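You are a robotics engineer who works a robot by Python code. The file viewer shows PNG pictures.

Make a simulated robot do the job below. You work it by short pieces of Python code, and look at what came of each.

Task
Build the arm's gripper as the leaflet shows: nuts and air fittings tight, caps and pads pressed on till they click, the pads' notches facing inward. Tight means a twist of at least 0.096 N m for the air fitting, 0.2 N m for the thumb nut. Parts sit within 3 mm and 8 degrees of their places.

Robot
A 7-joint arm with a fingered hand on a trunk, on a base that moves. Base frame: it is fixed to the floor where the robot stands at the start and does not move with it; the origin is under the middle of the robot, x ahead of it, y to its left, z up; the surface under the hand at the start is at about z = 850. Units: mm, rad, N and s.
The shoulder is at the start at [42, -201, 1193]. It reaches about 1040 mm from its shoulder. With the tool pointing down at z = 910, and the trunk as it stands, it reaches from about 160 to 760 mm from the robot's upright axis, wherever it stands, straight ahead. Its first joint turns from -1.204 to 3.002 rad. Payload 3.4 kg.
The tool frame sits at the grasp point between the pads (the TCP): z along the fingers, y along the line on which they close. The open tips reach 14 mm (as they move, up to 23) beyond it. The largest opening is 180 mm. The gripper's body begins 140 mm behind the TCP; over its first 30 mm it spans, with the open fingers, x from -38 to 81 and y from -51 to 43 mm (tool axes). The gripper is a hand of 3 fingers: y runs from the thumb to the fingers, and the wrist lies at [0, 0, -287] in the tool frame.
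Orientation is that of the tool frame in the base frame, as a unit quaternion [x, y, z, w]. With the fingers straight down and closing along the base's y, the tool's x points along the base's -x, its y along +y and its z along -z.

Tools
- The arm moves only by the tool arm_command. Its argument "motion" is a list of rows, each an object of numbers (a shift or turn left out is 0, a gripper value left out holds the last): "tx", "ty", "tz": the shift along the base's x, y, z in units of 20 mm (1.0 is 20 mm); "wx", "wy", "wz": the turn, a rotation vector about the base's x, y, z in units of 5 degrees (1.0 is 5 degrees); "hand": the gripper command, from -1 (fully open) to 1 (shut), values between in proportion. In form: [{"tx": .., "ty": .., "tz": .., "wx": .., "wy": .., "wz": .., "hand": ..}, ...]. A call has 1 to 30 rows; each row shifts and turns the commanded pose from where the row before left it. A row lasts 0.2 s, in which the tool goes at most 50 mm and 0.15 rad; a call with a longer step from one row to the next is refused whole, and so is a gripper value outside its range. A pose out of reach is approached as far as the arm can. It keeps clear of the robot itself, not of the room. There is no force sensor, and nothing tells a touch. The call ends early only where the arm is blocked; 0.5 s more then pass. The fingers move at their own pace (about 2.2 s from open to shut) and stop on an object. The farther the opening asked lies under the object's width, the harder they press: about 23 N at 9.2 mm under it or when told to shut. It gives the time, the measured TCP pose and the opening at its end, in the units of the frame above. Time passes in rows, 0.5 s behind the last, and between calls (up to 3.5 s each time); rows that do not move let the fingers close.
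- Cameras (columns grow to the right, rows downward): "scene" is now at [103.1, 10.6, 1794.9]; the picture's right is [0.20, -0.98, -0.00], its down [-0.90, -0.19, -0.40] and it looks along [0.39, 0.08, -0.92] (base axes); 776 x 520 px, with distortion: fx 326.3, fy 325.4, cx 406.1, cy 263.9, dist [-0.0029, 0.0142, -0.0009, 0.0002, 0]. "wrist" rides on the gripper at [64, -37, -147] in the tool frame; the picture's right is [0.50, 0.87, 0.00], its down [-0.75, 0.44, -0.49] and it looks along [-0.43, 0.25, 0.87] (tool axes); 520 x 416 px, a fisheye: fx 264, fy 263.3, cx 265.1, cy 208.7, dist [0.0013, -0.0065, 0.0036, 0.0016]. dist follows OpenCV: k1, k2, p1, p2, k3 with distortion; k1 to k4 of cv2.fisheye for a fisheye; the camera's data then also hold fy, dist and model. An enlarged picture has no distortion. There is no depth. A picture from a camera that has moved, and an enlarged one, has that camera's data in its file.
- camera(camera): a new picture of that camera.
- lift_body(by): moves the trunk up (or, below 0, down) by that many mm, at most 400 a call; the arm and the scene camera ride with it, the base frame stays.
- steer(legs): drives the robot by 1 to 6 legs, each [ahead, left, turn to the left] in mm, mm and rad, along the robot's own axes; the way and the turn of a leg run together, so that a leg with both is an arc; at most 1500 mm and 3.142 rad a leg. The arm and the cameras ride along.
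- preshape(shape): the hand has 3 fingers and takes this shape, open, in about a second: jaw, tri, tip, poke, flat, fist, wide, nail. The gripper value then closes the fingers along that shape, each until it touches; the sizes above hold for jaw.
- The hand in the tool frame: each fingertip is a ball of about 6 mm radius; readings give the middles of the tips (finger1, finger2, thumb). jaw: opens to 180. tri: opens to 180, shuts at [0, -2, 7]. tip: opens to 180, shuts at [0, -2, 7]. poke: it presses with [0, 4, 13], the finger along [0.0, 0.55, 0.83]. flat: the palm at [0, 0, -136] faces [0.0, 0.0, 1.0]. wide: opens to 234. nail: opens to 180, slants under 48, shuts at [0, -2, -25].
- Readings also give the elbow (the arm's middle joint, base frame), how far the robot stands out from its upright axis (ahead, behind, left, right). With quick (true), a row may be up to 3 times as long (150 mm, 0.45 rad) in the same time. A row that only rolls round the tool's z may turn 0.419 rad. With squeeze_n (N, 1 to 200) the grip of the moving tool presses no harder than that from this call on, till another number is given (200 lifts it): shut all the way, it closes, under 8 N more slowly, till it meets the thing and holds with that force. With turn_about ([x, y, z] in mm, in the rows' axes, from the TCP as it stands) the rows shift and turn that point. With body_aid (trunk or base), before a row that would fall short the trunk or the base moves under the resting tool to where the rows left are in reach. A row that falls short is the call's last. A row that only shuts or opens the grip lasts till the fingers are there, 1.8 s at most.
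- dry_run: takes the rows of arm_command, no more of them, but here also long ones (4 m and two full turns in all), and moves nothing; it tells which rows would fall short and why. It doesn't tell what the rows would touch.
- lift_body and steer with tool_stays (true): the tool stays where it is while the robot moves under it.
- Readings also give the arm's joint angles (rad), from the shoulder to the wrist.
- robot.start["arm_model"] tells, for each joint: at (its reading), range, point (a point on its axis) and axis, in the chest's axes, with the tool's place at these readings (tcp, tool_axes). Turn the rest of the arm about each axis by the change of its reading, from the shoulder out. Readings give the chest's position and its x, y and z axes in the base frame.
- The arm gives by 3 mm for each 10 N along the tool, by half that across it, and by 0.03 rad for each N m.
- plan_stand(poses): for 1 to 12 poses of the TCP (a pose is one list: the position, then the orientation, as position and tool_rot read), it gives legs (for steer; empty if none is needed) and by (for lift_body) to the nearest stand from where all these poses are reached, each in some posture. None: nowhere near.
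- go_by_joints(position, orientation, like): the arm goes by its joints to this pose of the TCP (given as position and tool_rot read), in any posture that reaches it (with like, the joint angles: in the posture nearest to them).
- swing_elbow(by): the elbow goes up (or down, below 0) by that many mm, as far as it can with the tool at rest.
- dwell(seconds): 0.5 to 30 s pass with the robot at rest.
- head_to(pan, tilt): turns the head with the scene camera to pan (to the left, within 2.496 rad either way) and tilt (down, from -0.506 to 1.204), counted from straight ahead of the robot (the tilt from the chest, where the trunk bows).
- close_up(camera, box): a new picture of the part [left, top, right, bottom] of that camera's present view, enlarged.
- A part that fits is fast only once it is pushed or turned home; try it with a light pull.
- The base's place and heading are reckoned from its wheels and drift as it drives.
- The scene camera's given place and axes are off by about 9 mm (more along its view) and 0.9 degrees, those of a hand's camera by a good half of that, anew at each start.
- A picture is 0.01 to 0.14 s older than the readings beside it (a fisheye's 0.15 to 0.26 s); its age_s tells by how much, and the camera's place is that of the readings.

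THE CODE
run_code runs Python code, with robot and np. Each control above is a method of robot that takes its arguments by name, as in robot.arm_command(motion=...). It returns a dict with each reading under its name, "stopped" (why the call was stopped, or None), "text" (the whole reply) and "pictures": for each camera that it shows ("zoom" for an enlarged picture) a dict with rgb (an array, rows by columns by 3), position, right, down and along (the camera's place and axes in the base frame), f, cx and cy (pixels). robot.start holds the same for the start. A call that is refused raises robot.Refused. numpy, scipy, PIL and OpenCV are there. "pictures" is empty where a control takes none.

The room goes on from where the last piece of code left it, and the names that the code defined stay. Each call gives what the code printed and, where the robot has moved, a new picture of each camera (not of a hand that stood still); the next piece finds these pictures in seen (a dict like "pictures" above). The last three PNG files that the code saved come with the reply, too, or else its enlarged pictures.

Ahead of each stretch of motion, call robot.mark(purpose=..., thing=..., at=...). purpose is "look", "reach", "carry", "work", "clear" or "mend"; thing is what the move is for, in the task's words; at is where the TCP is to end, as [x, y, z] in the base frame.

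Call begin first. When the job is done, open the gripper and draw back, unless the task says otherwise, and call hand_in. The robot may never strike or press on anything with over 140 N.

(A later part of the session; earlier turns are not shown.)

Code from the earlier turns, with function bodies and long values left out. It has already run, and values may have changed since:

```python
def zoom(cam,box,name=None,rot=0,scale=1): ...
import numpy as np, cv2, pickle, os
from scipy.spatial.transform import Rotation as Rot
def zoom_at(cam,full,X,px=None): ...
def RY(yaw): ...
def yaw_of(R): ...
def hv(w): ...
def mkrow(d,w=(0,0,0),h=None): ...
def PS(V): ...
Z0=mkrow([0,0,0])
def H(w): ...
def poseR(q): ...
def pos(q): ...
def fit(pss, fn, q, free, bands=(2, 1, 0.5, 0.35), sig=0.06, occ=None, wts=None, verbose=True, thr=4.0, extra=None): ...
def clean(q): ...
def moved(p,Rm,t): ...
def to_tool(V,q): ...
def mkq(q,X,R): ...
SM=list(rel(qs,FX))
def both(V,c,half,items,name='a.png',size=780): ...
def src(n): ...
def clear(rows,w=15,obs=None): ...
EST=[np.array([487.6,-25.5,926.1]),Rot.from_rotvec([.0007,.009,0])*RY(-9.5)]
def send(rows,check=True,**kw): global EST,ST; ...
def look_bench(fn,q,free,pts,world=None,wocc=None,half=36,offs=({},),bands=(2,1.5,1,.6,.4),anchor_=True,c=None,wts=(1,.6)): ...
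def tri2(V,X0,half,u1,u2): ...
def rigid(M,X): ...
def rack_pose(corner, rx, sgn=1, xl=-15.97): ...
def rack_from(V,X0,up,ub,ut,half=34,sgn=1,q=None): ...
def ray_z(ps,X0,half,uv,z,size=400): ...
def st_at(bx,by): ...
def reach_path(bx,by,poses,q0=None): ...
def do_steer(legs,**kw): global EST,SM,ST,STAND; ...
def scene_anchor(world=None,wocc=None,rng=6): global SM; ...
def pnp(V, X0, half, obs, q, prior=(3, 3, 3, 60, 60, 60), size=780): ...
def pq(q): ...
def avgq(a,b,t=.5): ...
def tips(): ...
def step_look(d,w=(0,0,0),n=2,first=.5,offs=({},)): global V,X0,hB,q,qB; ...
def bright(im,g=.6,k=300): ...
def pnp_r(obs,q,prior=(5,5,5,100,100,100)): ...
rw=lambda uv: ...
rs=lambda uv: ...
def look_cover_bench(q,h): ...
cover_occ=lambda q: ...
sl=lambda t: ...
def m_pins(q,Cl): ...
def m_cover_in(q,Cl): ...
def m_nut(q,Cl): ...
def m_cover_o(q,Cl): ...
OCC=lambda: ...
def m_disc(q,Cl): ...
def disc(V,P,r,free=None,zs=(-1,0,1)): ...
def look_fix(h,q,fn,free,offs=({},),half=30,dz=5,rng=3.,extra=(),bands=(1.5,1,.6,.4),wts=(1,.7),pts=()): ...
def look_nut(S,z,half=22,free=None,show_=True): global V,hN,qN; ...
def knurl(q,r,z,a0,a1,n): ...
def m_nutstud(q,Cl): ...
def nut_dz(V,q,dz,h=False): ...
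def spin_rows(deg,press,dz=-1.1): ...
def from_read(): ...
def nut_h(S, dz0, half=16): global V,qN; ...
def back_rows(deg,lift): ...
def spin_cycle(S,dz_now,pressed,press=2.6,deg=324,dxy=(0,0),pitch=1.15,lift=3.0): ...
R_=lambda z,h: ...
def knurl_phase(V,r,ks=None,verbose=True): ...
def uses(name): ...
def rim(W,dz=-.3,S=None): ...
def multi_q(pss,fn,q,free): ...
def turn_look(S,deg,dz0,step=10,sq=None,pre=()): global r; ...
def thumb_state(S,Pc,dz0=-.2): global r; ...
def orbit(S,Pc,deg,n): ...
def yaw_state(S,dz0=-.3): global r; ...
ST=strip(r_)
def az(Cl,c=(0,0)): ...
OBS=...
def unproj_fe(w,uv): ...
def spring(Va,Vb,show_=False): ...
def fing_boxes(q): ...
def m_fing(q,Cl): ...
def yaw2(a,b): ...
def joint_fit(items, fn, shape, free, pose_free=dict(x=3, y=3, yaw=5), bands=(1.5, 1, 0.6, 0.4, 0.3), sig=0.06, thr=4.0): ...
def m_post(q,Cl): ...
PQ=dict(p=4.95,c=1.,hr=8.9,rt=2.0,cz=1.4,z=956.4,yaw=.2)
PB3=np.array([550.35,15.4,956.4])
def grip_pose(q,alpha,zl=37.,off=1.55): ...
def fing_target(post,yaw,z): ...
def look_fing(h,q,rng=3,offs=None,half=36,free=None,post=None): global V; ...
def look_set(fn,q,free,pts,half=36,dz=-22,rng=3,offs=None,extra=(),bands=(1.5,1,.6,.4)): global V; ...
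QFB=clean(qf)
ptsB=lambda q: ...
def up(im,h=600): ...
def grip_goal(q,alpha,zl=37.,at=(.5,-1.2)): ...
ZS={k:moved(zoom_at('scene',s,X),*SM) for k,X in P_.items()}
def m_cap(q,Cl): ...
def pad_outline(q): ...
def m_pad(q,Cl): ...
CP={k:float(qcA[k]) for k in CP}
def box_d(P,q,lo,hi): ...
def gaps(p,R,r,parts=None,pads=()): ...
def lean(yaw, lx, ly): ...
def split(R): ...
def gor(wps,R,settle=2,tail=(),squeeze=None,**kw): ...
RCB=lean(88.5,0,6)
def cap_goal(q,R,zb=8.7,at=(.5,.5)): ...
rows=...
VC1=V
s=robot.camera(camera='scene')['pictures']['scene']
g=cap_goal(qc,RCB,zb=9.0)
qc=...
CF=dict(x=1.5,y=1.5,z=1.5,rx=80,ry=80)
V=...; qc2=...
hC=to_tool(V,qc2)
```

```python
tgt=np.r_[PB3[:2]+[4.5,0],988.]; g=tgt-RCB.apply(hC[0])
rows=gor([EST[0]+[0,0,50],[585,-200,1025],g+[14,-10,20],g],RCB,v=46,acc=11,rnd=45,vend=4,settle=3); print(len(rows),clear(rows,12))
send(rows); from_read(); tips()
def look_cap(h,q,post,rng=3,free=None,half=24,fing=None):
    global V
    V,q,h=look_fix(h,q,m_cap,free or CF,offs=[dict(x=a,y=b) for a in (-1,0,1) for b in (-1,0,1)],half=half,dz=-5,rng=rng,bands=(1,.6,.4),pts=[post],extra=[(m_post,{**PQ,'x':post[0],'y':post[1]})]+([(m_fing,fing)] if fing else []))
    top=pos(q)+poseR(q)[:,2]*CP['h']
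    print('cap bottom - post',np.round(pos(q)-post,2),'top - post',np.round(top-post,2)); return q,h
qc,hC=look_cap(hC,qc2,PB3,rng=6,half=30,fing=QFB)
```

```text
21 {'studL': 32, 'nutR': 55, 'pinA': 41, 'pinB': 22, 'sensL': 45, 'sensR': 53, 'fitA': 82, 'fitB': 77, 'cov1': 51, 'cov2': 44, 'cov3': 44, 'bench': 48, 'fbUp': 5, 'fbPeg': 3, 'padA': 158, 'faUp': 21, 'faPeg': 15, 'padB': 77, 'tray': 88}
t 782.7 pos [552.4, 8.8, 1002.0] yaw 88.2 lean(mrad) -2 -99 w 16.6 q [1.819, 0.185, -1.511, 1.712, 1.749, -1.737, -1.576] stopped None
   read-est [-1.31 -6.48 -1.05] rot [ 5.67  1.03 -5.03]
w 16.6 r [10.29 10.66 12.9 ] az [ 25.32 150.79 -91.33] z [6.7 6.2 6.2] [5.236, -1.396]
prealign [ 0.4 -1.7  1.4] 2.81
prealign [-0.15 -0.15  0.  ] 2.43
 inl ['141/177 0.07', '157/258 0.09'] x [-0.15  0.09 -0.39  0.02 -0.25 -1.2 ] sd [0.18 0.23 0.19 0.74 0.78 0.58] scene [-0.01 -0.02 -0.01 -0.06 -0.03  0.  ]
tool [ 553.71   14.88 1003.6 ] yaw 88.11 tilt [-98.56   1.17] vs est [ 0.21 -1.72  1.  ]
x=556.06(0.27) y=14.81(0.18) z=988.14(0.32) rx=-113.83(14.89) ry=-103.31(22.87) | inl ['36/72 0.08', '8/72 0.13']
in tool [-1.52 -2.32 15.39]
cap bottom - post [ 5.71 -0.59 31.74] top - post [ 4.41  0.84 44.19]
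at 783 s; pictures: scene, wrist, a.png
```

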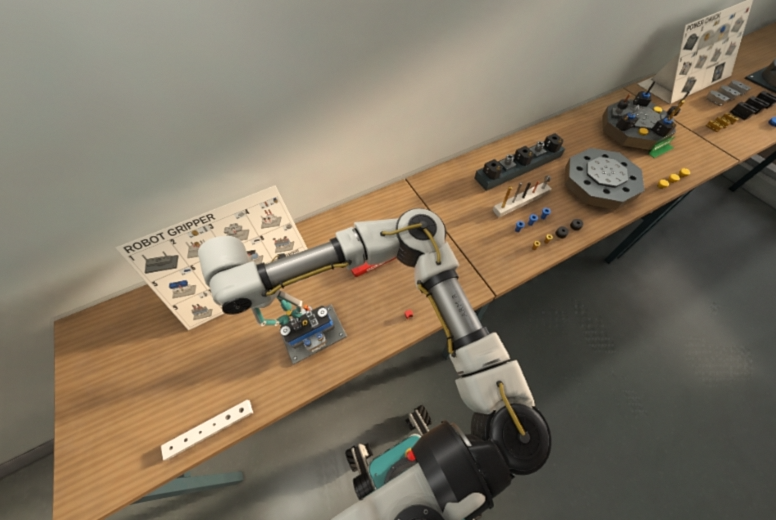

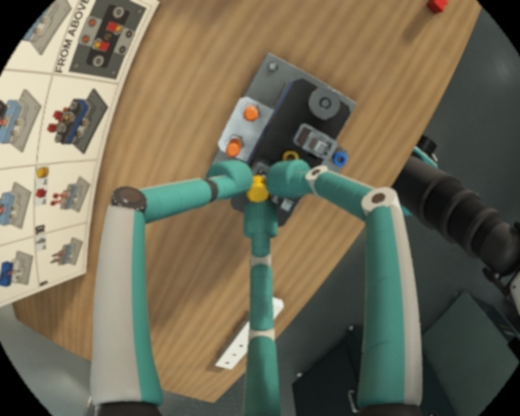

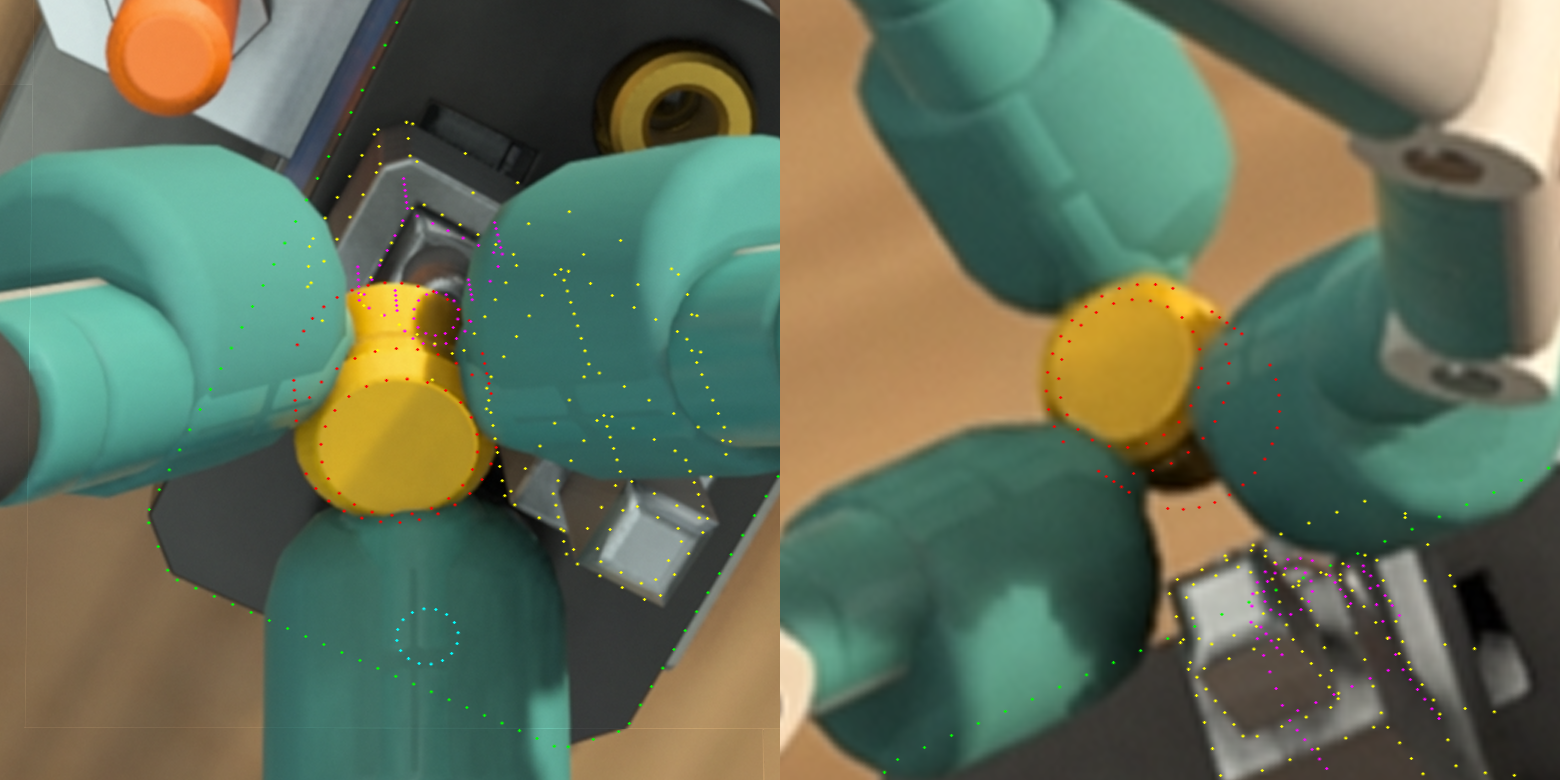

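```python
def cap_refit(V,q,show_=True,name='a.png',span=1):
    best=[]
    top0=pos(q)+poseR(q)[:,2]*CP['h']; C=PS(V)[0]['position']; ray=(top0-C)/np.linalg.norm(top0-C)
    for dd in np.array([-3,-1.5,0,1.5,3])*span:
        for drx,dry in ((0,0),(60,0),(-60,0),(0,60),(0,-60)):
            q0={**clean(q),'rx':q['rx']+drx,'ry':q['ry']+dry}; o=top0+ray*dd-poseR(q0)[:,2]*CP['h']; q0.update(x=o[0],y=o[1],z=o[2])
            r=fit([PS(V),V['SS']],m_cap,q0,dict(x=1.5,y=1.5,z=2,rx=150,ry=150),bands=(.8,.5,.35),wts=[1,.8],verbose=False); best.append((sum(p[1].sum() for p in r['_pts']),r))
    best.sort(key=lambda a:-a[0])
    for s_,r in best[:4]: print(s_,pq(r))
    q=clean(fit([PS(V),V['SS']],m_cap,clean(best[0][1]),dict(x=1.5,y=1.5,z=2,rx=150,ry=150),bands=(.5,.35),wts=[1,.8]))
    if show_: both(V,pos(q)+[0,0,7],14,[(m_cap,q)],name=name)
    return q
qc=cap_refit(V,qc); hC=to_tool(V,qc); print(hC[0]); Vh1=V
```

```text
48 {'x': 556.59, 'y': 14.39, 'z': 989.97, 'yaw': -0.61, 'rx': -101.22, 'ry': -111.85}
48 {'x': 556.61, 'y': 14.32, 'z': 989.74, 'yaw': -0.61, 'rx': -112.01, 'ry': -119.59}
47 {'x': 556.29, 'y': 14.25, 'z': 990.23, 'yaw': -0.61, 'rx': -102.84, 'ry': -79.01}
47 {'x': 556.46, 'y': 14.37, 'z': 990.05, 'yaw': -0.61, 'rx': -98.19, 'ry': -96.71}
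x=556.54(0.16) y=14.31(0.18) z=989.93(0.20) rx=-107.33(15.01) ry=-108.44(16.69) | inl ['34/72 0.09', '12/72 0.09']
[-0.87 -2.82 13.66]
at 783 s; pictures: a.png
```

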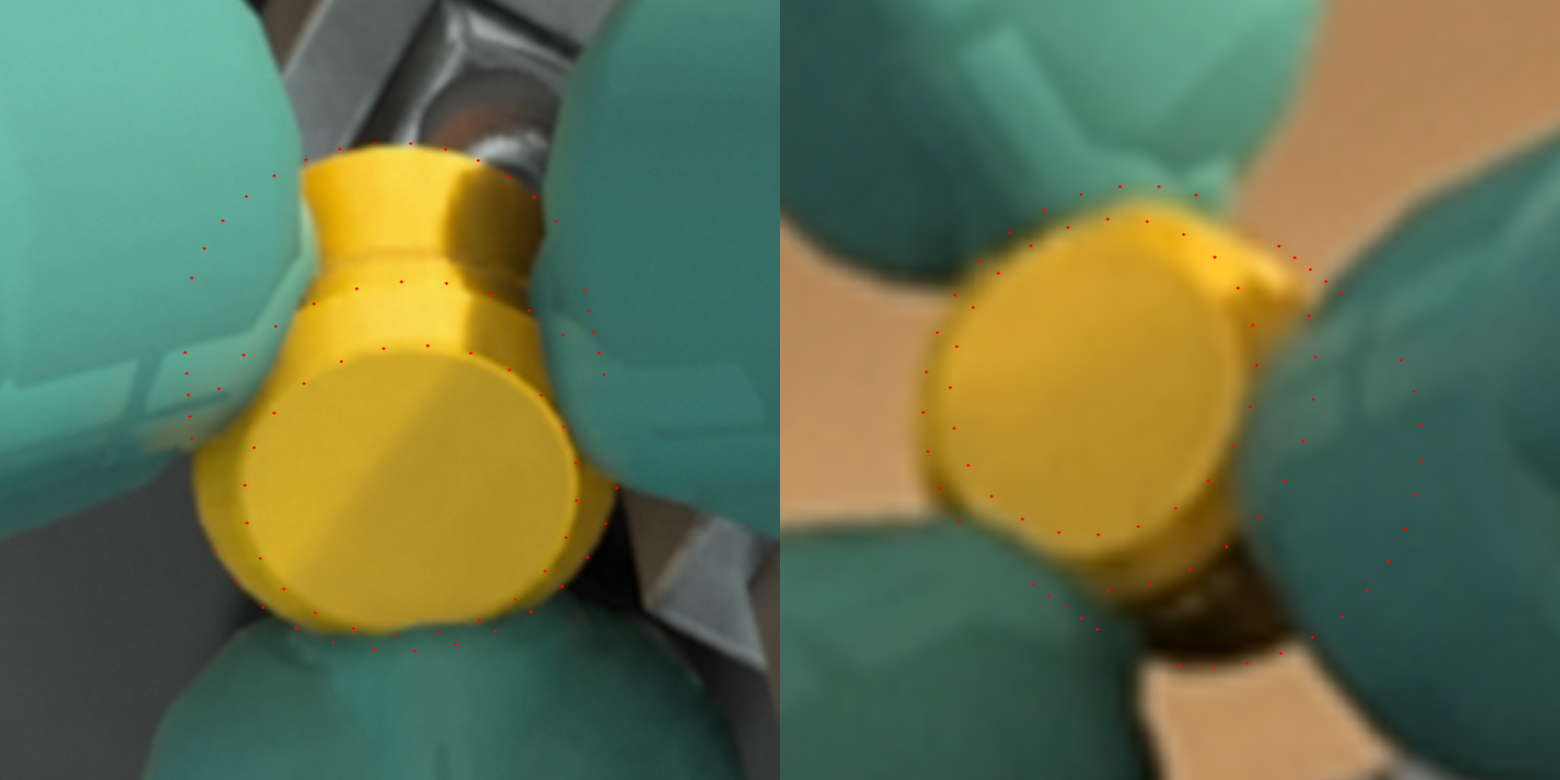

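```python
R2=lean(88.5,8.5,5)
g1=np.r_[PB3[:2]+[4.6,0],976.]-R2.apply(hC[0]); g2=np.r_[PB3[:2]+[3.0,-.2],968.]-R2.apply(hC[0])
print(pq(mkq(qc,np.zeros(3),R2.as_matrix()@hC[1])))
ft=np.array(ST['fingertips'])
for g_ in (g1,g2): print(np.round(np.min([box_d(g_+R2.apply(ft),QFB,lo,hi) for lo,hi in fing_boxes(QFB)],0)-6.3,1))
send(gor([g1,g2],R2,v=6,acc=4,vend=2,rnd=3,twin=(0,.6),settle=3)); tips()
qc,hC=look_cap(hC,qc,PB3,fing=QFB,free=dict(x=1.5,y=1.5,z=1,rx=120,ry=120))
```

```text
{'x': 0.0, 'y': 0.0, 'z': 0.0, 'yaw': -0.22, 'rx': -95.56, 'ry': 38.71}
[ 2.2  1.1 18.7]
[ 0.7 -0.4 12. ]
t 784.3 pos [552.8, 8.4, 981.5] yaw 88.6 lean(mrad) -149 -95 w 16.5 q [1.763, 0.154, -1.501, 1.573, 1.822, -1.773, -1.672] stopped None
   read-est [ 0.24 -7.21 -0.44] rot [-8.28  1.66  2.59]
w 16.5 r [10.29 10.93 12.9 ] az [ 25.32 150.39 -91.33] z [6.7 5.8 6.2] [5.236, -1.222]
prealign [0.55 0.2  0.  ] 2.25
 inl ['143/185 0.08', '155/255 0.09'] x [ 0.31 -0.01  0.25  0.26  0.42 -1.96] sd [0.18 0.23 0.13 0.8  0.79 0.66] scene [ 0.    0.05  0.05  0.01  0.01 -0.05]
tool [553.47  15.95 982.23] yaw 88.46 tilt [-92.23 150.97] vs est [0.91 0.34 0.29]
x=553.80(0.20) y=15.42(0.13) z=967.49(0.20) rx=-109.91(10.65) ry=59.46(17.44) | inl ['37/72 0.06', '10/72 0.10']
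in tool [-0.89 -2.53 14.51]
cap bottom - post [ 3.45  0.02 11.09] top - post [ 4.2   1.4  23.59]
at 784 s; pictures: scene, wrist, a.png
```

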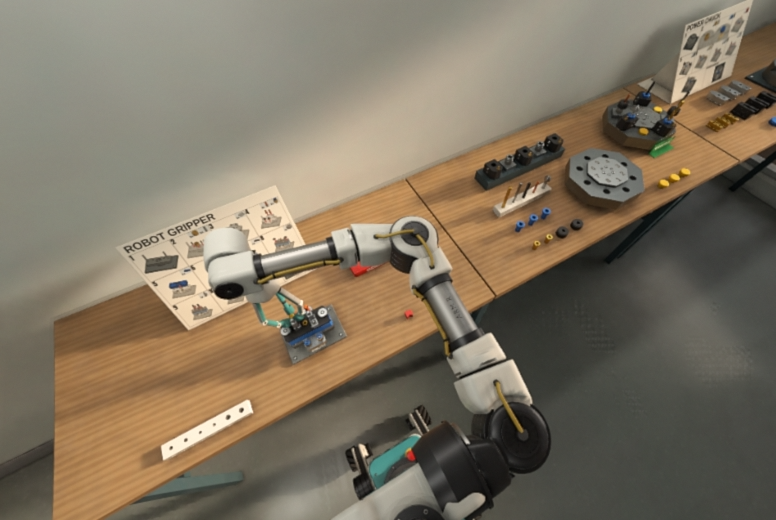

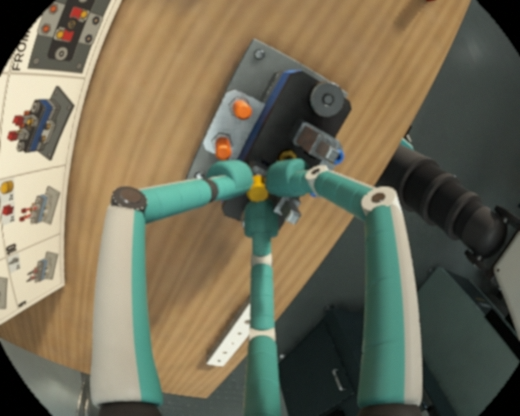

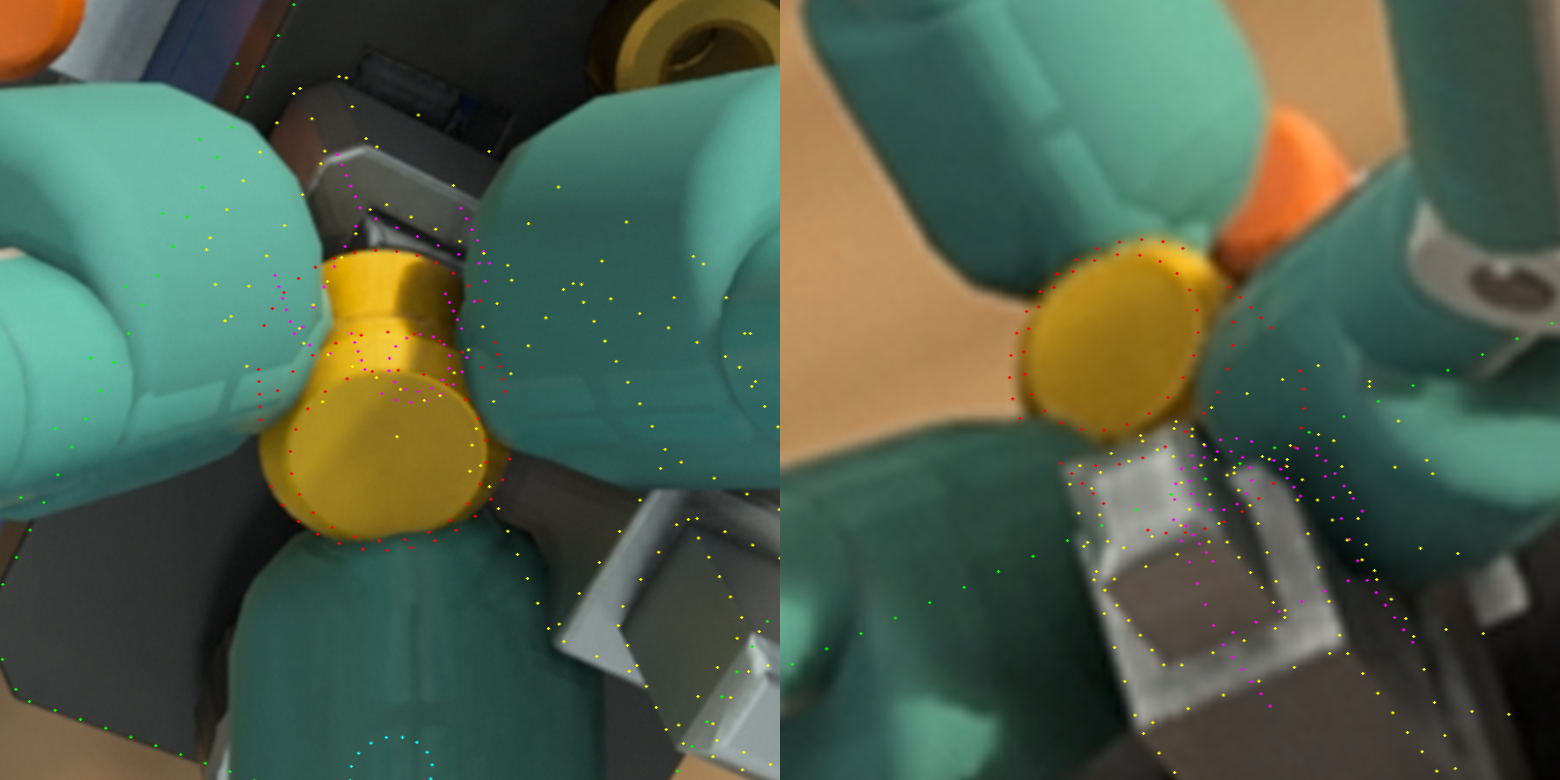

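```python
send([mkrow([-1.7,0,-.4]),mkrow([-1.5,0,-.6]),Z0,Z0]); tips()
qc,hC=look_cap(hC,qc,PB3,fing=QFB,free=dict(x=1.5,y=1.5,z=.7,rx=120,ry=120))
```

```text
t 785.2 pos [548.3, 7.7, 981.5] yaw 88.6 lean(mrad) -146 -93 w 16.5 q [1.763, 0.159, -1.499, 1.588, 1.824, -1.772, -1.662] stopped None
   read-est [-1.97 -8.25  0.27] rot [-0.44 -3.76  2.92]
w 16.5 r [10.16  9.63 12.9 ] az [ 25.05 156.1  -91.33] z [5.6 5.9 6.2] [5.236, -1.222]
prealign [ 0.2 -0.5  1.4] 2.07
 inl ['122/161 0.07', '152/250 0.09'] x [-0.12 -0.06 -0.31  0.56 -0.33 -1.53] sd [0.17 0.23 0.14 0.82 0.74 0.73] scene [ 0.02 -0.07  0.02  0.   -0.   -0.08]
tool [550.48  15.56 982.33] yaw 88.50 tilt [-92.33 150.93] vs est [ 0.21 -0.39  1.1 ]
x=550.98(0.22) y=15.02(0.14) z=967.59(0.23) rx=-114.31(11.26) ry=70.31(19.72) | inl ['36/72 0.07', '9/72 0.11']
in tool [-0.88 -2.69 14.49]
cap bottom - post [ 0.63 -0.38 11.19] top - post [ 1.52  1.06 23.67]
at 785 s; pictures: scene, wrist, a.png
```

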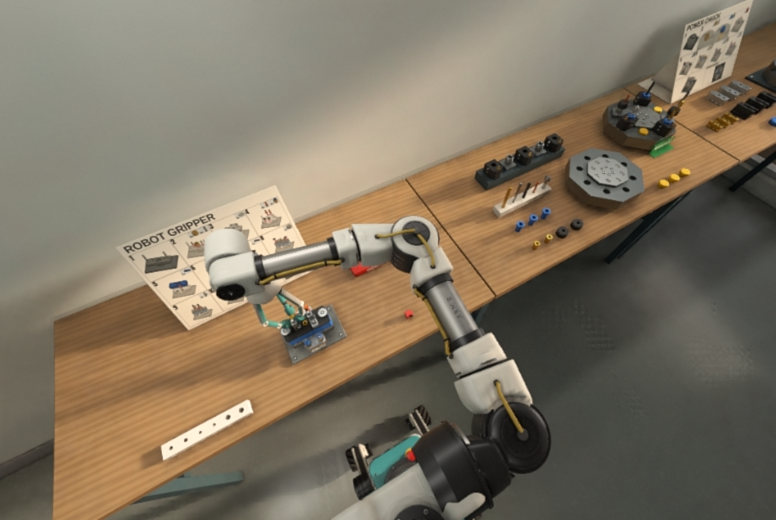

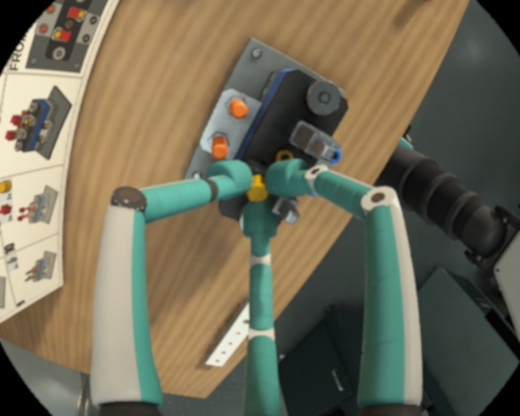

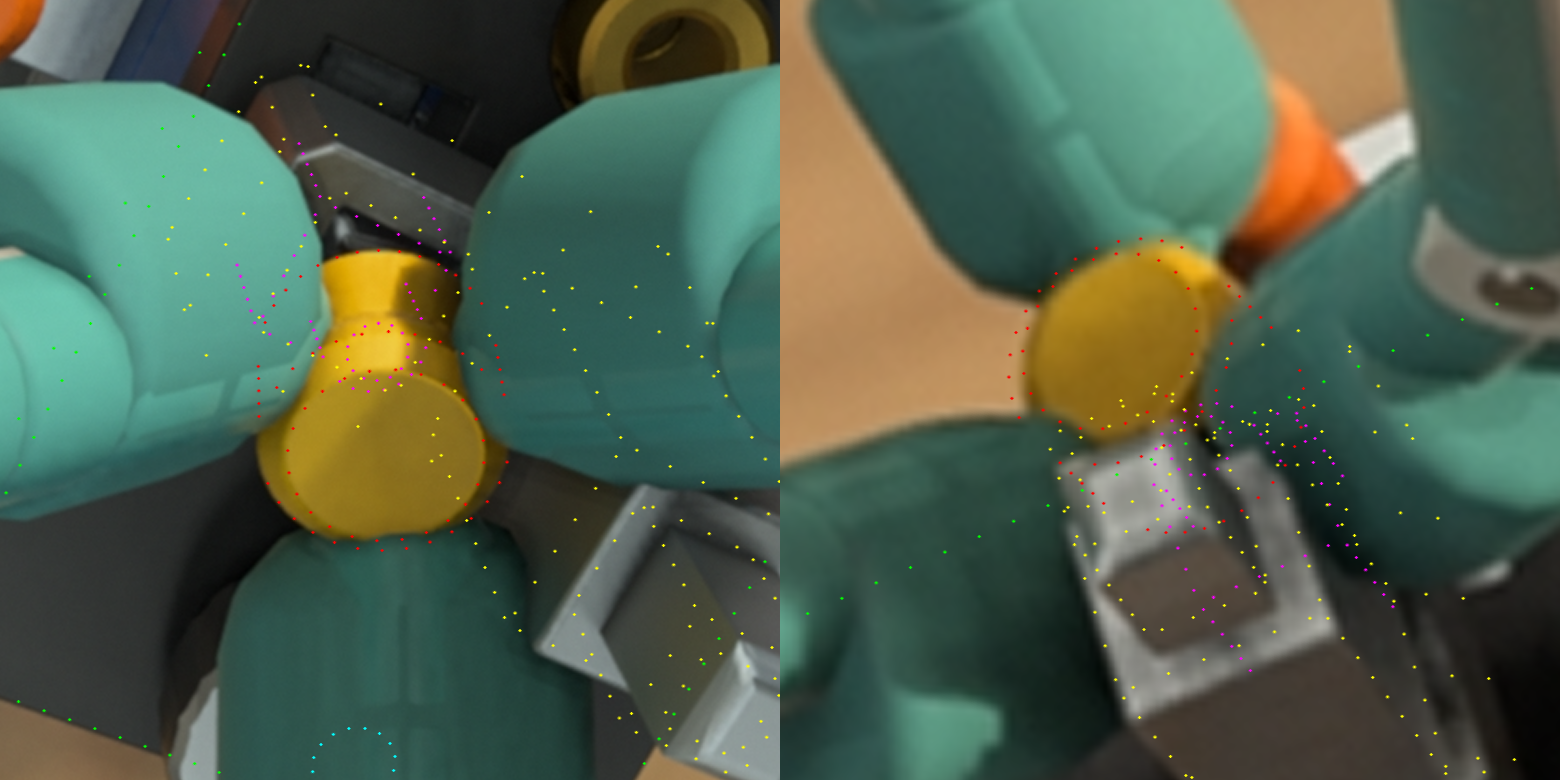

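```python
send([mkrow([-.6,.25,-1.2]),mkrow([0,0,-1.6]),mkrow([0,0,-1.7]),Z0,Z0]); tips()
qc,hC=look_cap(hC,qc,PB3,fing=QFB,free=dict(x=1.5,y=1.5,z=1.5,rx=120,ry=120))
```

```text
t 786.3 pos [547.8, 8.0, 975.7] yaw 88.6 lean(mrad) -149 -93 w 16.3 q [1.754, 0.161, -1.503, 1.593, 1.817, -1.766, -1.658] stopped None
   read-est [-2.08 -7.81 -2.13] rot [-0.42 -0.96  2.06]
w 16.3 r [10.16  9.63 14.01] az [ 25.05 156.1  -88.36] z [5.6 5.9 7.3] [5.236, -1.222]
prealign [-1.2 -0.5 -0.7] 2.21
 inl ['125/153 0.07', '156/237 0.09'] x [ 0.28  0.03  0.18  0.43  0.22 -1.75] sd [0.18 0.25 0.14 0.89 0.76 0.71] scene [ 0.01  0.03  0.01  0.01 -0.01 -0.06]
tool [549.02  15.5  977.34] yaw 88.48 tilt [-92.27 151.32] vs est [-0.86 -0.31 -0.48]
x=549.33(0.21) y=15.36(0.15) z=962.75(0.20) rx=-41.06(11.80) ry=132.70(18.14) | inl ['36/72 0.06', '12/72 0.09']
in tool [-1.27 -2.47 14.33]
cap bottom - post [-1.02 -0.04  6.35] top - post [ 0.64  0.48 18.83]
at 786 s; pictures: scene, wrist, a.png
```

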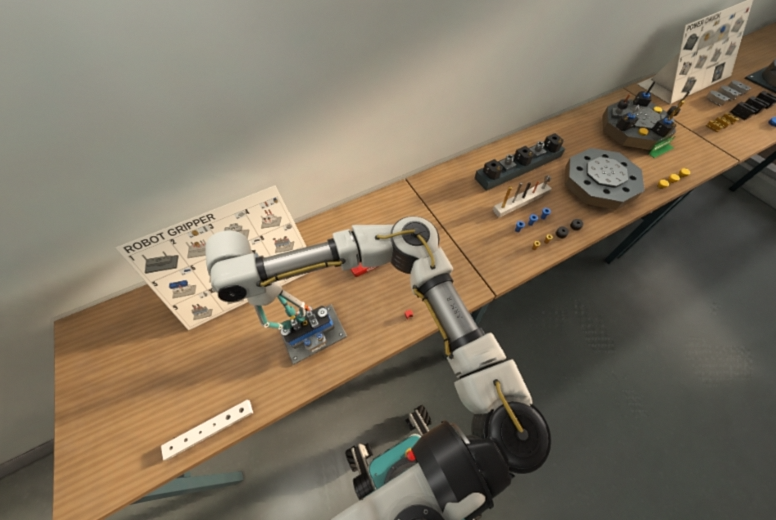

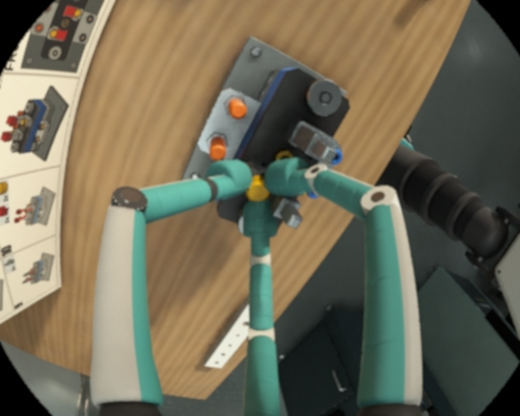

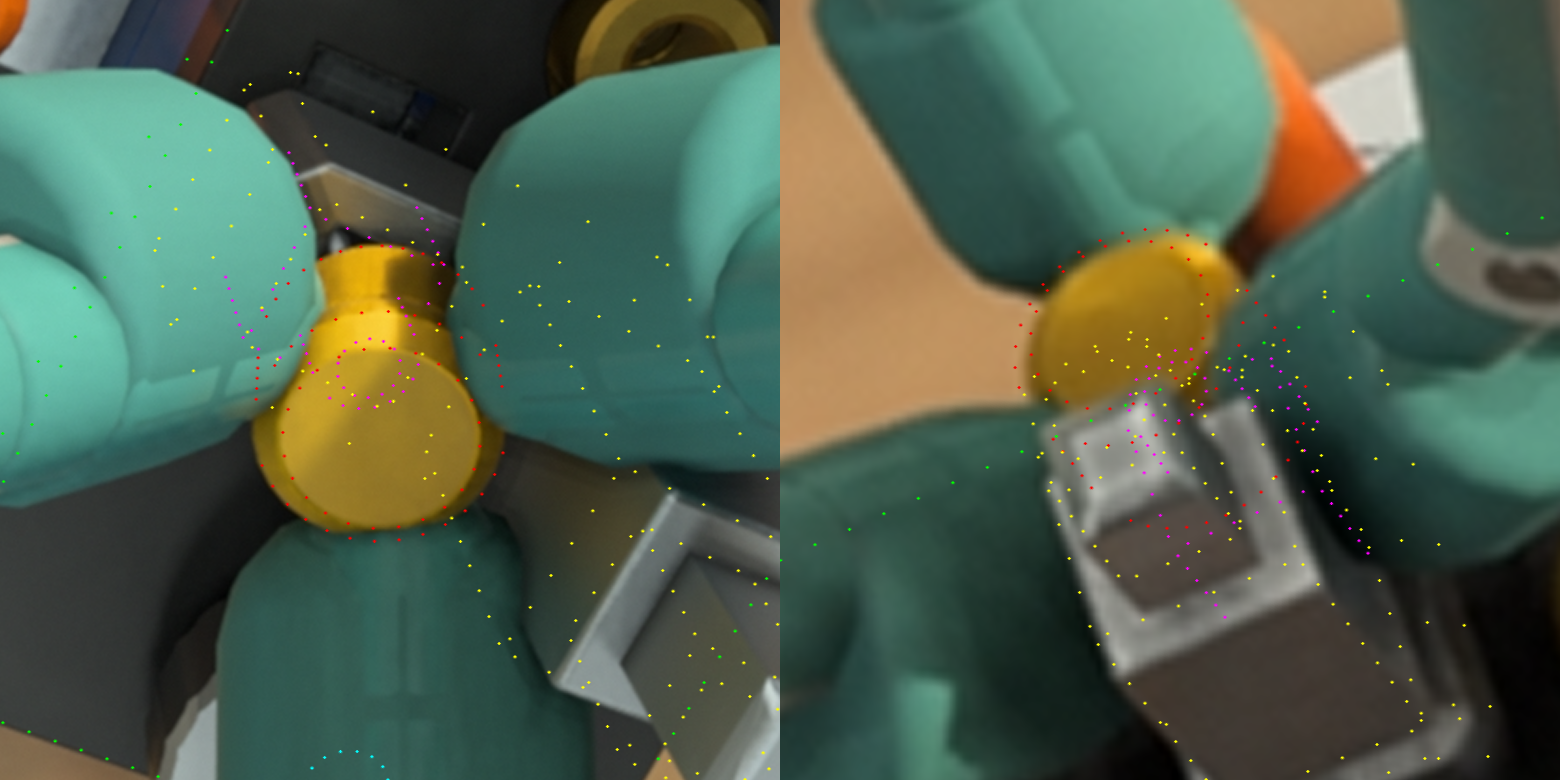

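```python
def turn_rows(Pv,rv,d,n):
    # turn by rv about the point Pv (rides with the tool) while shifting it by d
    rows=[]; T=EST[0].copy(); P=np.array(Pv,float); Rk=Rot.from_rotvec(np.array(rv)/n)
    for k in range(n):
        P2=P+np.array(d)/n; T2=P2+Rk.apply(T-P); rows.append(mkrow(T2-T,np.array(rv)/n)); T,P=T2,P2
    return rows
robot.mark(purpose='work',thing='yellow cap',at=[float(PB3[0]),float(PB3[1]),970.])
Pv=EST[0]+EST[1].apply([0,0,6])
send(turn_rows(Pv,[.01,-.085,0],[.4,0,-4.5],3)+[Z0,Z0]); tips()
qc,hC=look_cap(hC,qc,PB3,fing=QFB,free=dict(x=1.5,y=1.5,z=1.5,rx=120,ry=120))
```

```text
t 787.4 pos [547.9, 7.7, 972.0] yaw 88.4 lean(mrad) -66 -78 w 16.7 q [1.765, 0.194, -1.527, 1.693, 1.754, -1.707, -1.604] stopped None
   read-est [-1.02 -7.74 -0.9 ] rot [ 3.82 -0.18  1.3 ]
w 16.7 r [10.16 10.31 13.8 ] az [ 25.05 157.17 -90.83] z [5.6 6.6 6.3] [5.236, -1.396]
prealign [-0.5  -0.15 -0.7 ] 2.24
 inl ['122/161 0.07', '140/242 0.09'] x [-0.01  0.14  0.26  0.2   0.19 -0.82] sd [0.17 0.26 0.1  0.94 0.81 0.61] scene [-0.02 -0.02 -0.02 -0.03  0.   -0.04]
tool [548.43  15.5  972.49] yaw 88.39 tilt [-80.15  65.73] vs est [-0.49  0.06 -0.42]
x=548.98(0.19) y=15.41(0.15) z=958.51(0.22) rx=-39.69(12.24) ry=92.87(16.84) | inl ['39/72 0.07', '8/72 0.07']
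in tool [-1.06 -1.44 13.87]
cap bottom - post [-1.37  0.01  2.11] top - post [-0.2   0.51 14.65]
at 787 s; pictures: scene, wrist, a.png
```

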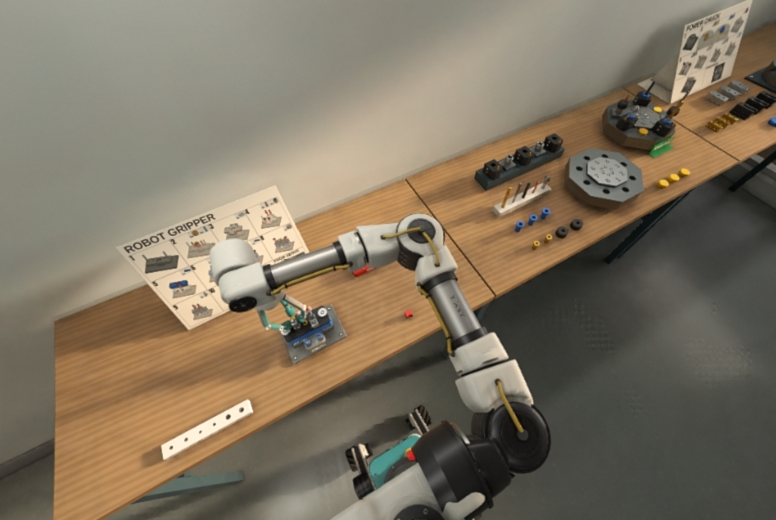

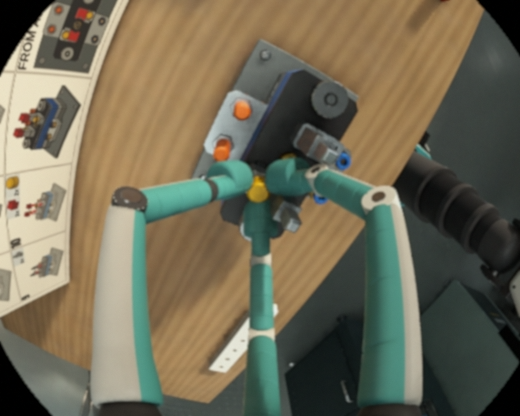

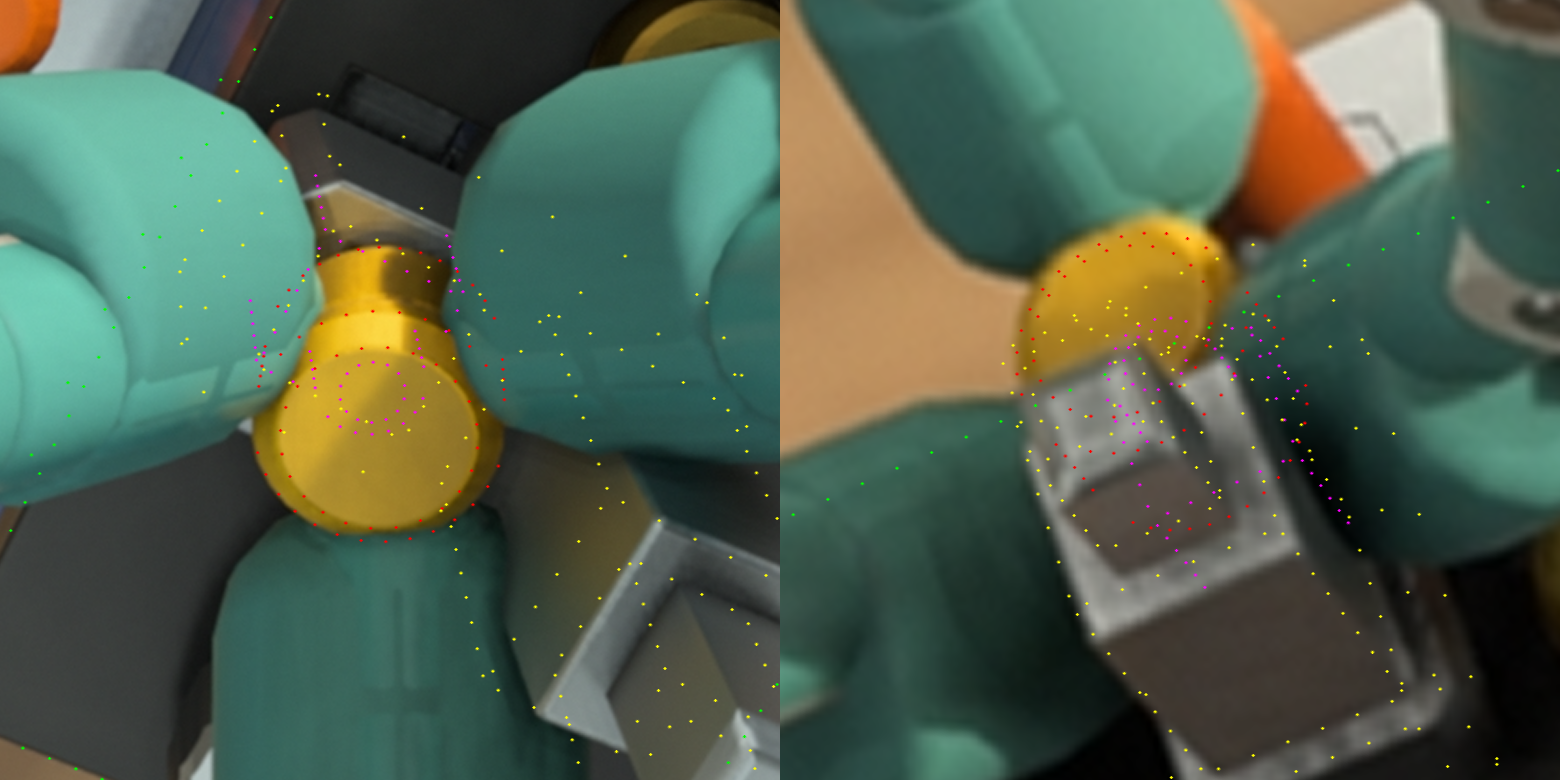

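```python
z0=EST[0][2]
send([mkrow([.5,0,-1.5]),mkrow([.2,0,-1.8]),mkrow([0,0,-1.7]),Z0,Z0],squeeze_n=13); tips()
from_read()
qc,hC=look_cap(hC,{**qc},PB3,fing=QFB,free=dict(x=1.5,y=1.5,z=2,rx=120,ry=120)); print('give',EST[0][2]-(z0-5))
```

```text
t 788.5 pos [548.2, 8.3, 969.8] yaw 88.4 lean(mrad) -65 -80 w 16.3 q [1.759, 0.194, -1.529, 1.691, 1.749, -1.703, -1.609] stopped None
   read-est [-0.93 -7.2   2.31] rot [ 0.39 -0.94 -0.25]
w 16.3 r [11.14  9.87 12.21] az [ 21.04 160.46 -92.82] z [4.3 4.3 5.7] [5.236, -1.396]
prealign [ 0.55 -0.85 -0.7 ] 2.2
 inl ['134/164 0.10', '151/242 0.09'] x [-0.1   0.04  0.22 -0.11 -0.76 -0.79] sd [0.21 0.21 0.11 0.77 0.94 0.77] scene [-0.02  0.02 -0.05 -0.04 -0.04 -0.04]
tool [549.91  15.31 969.88] yaw 88.37 tilt [-76.78  64.55] vs est [ 0.61 -0.79 -0.52]
x=550.11(0.21) y=15.17(0.22) z=957.77(0.28) rx=-23.61(14.63) ry=77.69(20.76) | inl ['37/72 0.06', '9/72 0.09']
in tool [-0.81 -0.95 12.05]
cap bottom - post [-0.24 -0.23  1.37] top - post [ 0.74  0.06 13.93]
give 2.395883680725433
at 789 s; pictures: scene, wrist, a.png
```

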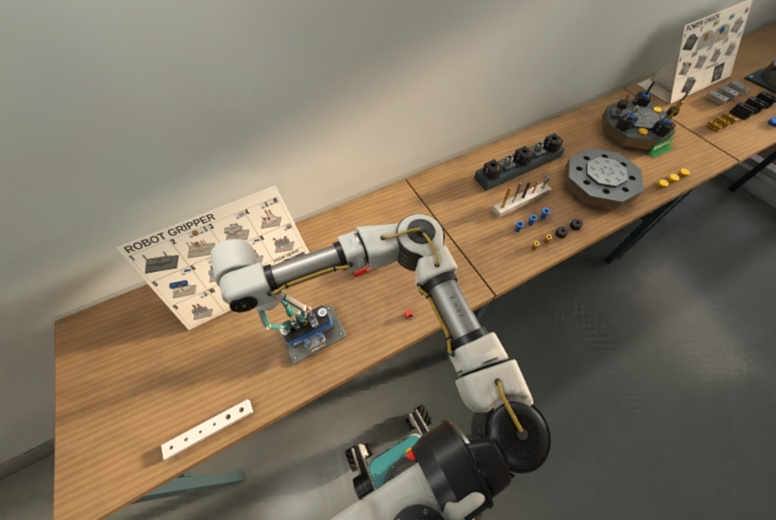

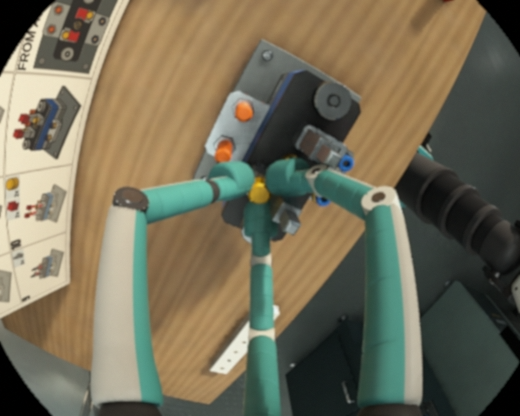

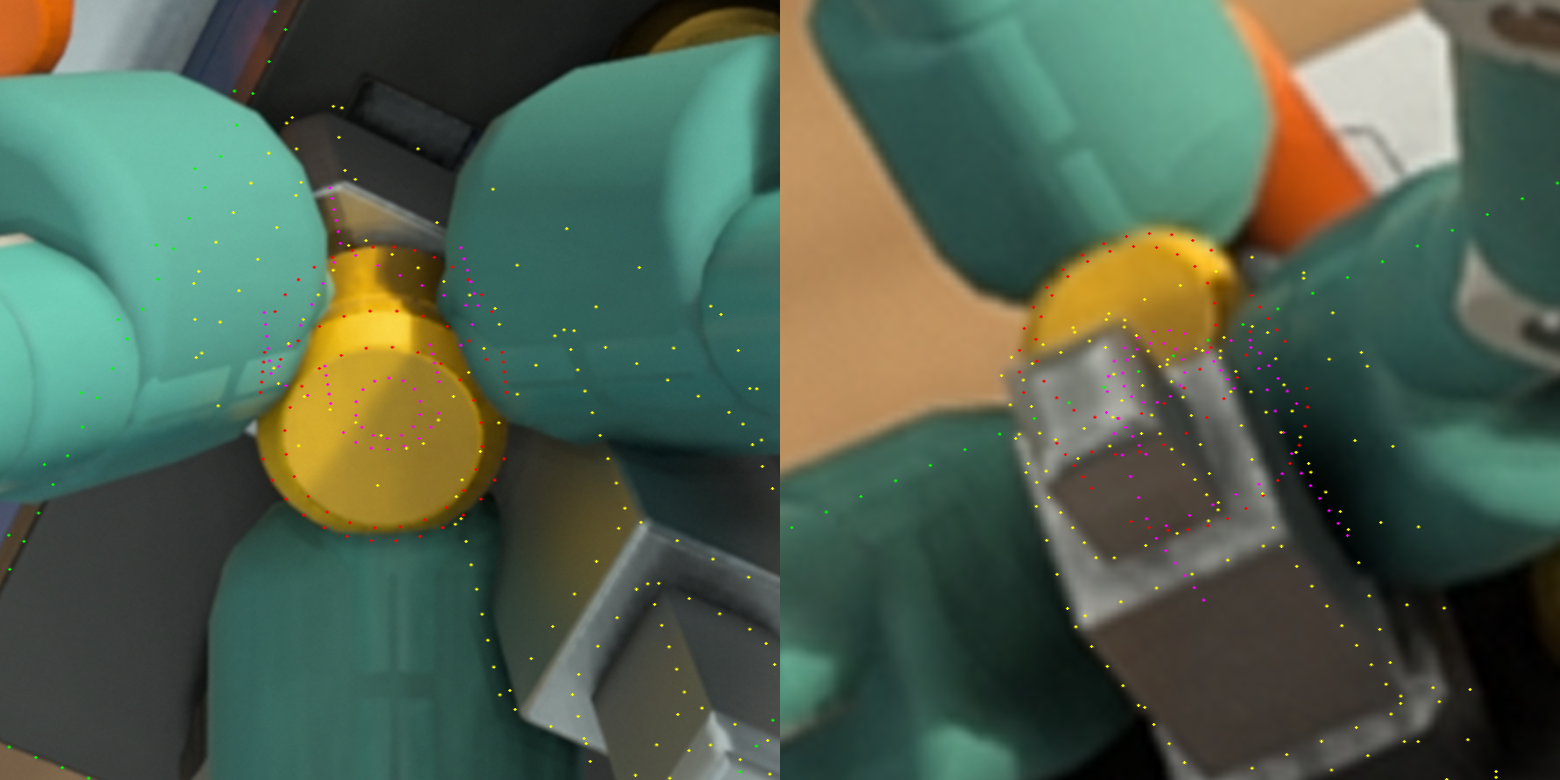

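```python
send([mkrow([0,0,-1.8]),mkrow([0,0,-1.7]),Z0,Z0],squeeze_n=16); tips()
from_read()
qc,hC=look_cap(hC,{**qc},PB3,fing=QFB,free=dict(x=1.5,y=1.5,z=2,rx=120,ry=120)); print('give',EST[0][2]-(z0-8.5))
```

```text
t 789.4 pos [548.9, 8.3, 968.4] yaw 88.5 lean(mrad) -62 -74 w 17.3 q [1.756, 0.194, -1.531, 1.691, 1.744, -1.702, -1.609] stopped None
   read-est [-1.01 -7.01  2.02] rot [ 2.75 -2.61  1.65]
w 17.3 r [10.26  8.63 10.5 ] az [ 23.57 154.62 -90.  ] z [5.7 4.8 4.8] [5.236, -1.396]
prealign [ 0.2  -0.15  0.  ] 2.38
 inl ['128/164 0.07', '150/235 0.09'] x [-0.42  0.03 -0.35  0.03 -1.04 -0.62] sd [0.2  0.24 0.11 0.88 0.92 0.69] scene [ 0.06  0.03  0.03  0.01 -0.01 -0.08]
tool [549.98  16.01 968.61] yaw 88.34 tilt [-75.44  62.28] vs est [-0.02 -0.09 -0.39]
x=550.07(0.19) y=15.73(0.21) z=956.73(0.21) rx=17.41(15.50) ry=30.00(18.46) | inl ['35/72 0.06', '13/72 0.08']
in tool [-0.64 -0.82 11.84]
cap bottom - post [-0.28  0.33  0.33] top - post [ 0.1   0.11 12.92]
give 4.6245211137543265
at 789 s; pictures: scene, wrist, a.png
```

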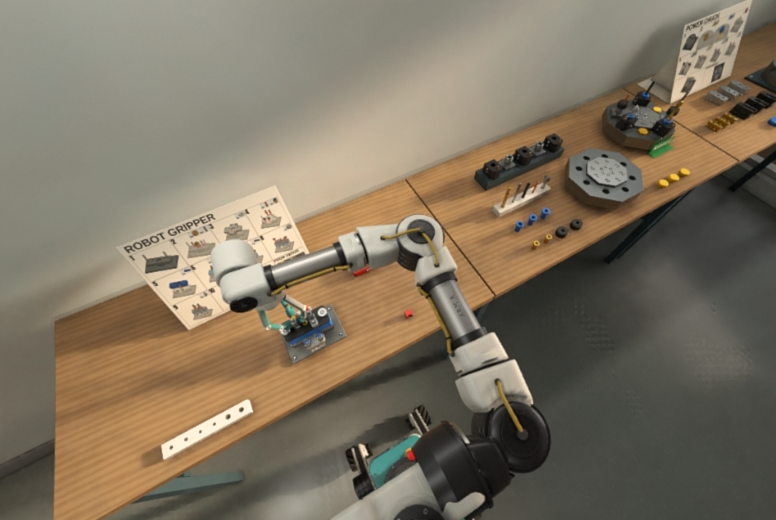

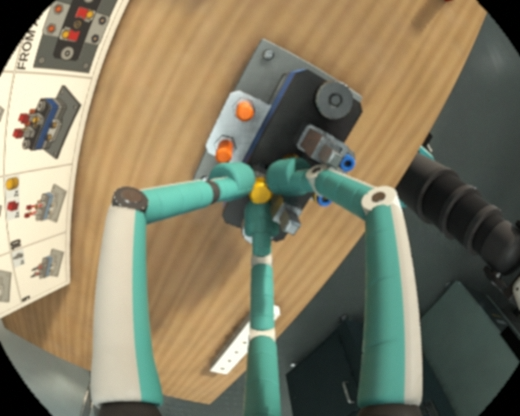

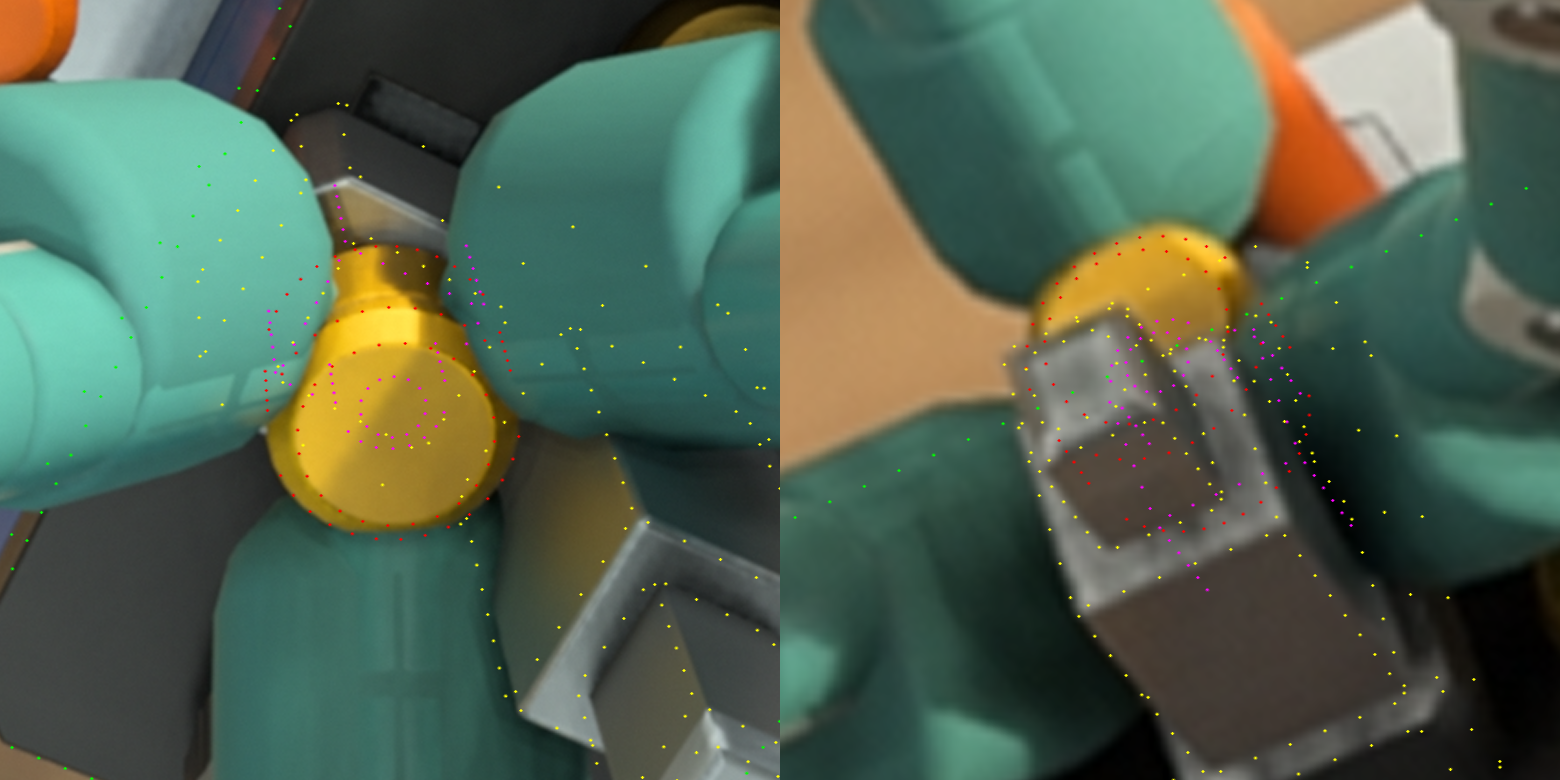

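```python
send([mkrow([0,0,3]),mkrow([0,0,3]),mkrow([0,0,2.3]),Z0,Z0],squeeze_n=10); tips()
from_read(); z_cmd=z0-8.5+8.3
V,qc,hC=look_fix(None,qc,m_cap,dict(x=1.5,y=1.5,z=2,rx=120,ry=120),offs=[dict(x=a,y=b,z=c) for a in (-.7,.7) for b in (-.7,.7) for c in (0,2,4)],half=24,dz=-5,bands=(1,.6,.4),pts=[PB3],extra=[(m_fing,QFB)])
print('cap - post',pos(qc)-PB3,'give',EST[0][2]-z_cmd)
```

```text
t 790.9 pos [549.1, 8.3, 970.0] yaw 88.5 lean(mrad) -65 -77 w 16.7 q [1.759, 0.194, -1.525, 1.695, 1.749, -1.707, -1.604] stopped None
   read-est [-0.88 -7.71 -6.91] rot [-1.35  2.65  3.37]
w 16.7 r [10.52 10.89 12.01] az [ 32.18 149.67 -92.39] z [5.8 6.  5.3] [5.236, -1.396]
prealign [-0.15 -0.85  0.7 ] 2.3
 inl ['142/170 0.09', '155/232 0.09'] x [-0.07  0.2  -0.55  0.32  0.03 -0.98] sd [0.18 0.22 0.12 0.81 0.81 0.79] scene [-0.01 -0.06 -0.01 -0.    0.   -0.08]
tool [550.03  15.54 970.77] yaw 88.28 tilt [-76.91  65.72] vs est [-0.17 -0.56  0.17]
x=550.14(0.20) y=15.93(0.18) z=957.60(0.23) rx=26.18(13.53) ry=0.23(19.30) | inl ['35/72 0.06', '19/72 0.10']
in tool [-1.43 -0.93 13.07]
cap - post [-0.21  0.53  1.2 ] give -1.5110290750089916
at 791 s; pictures: scene, wrist, a.png
```

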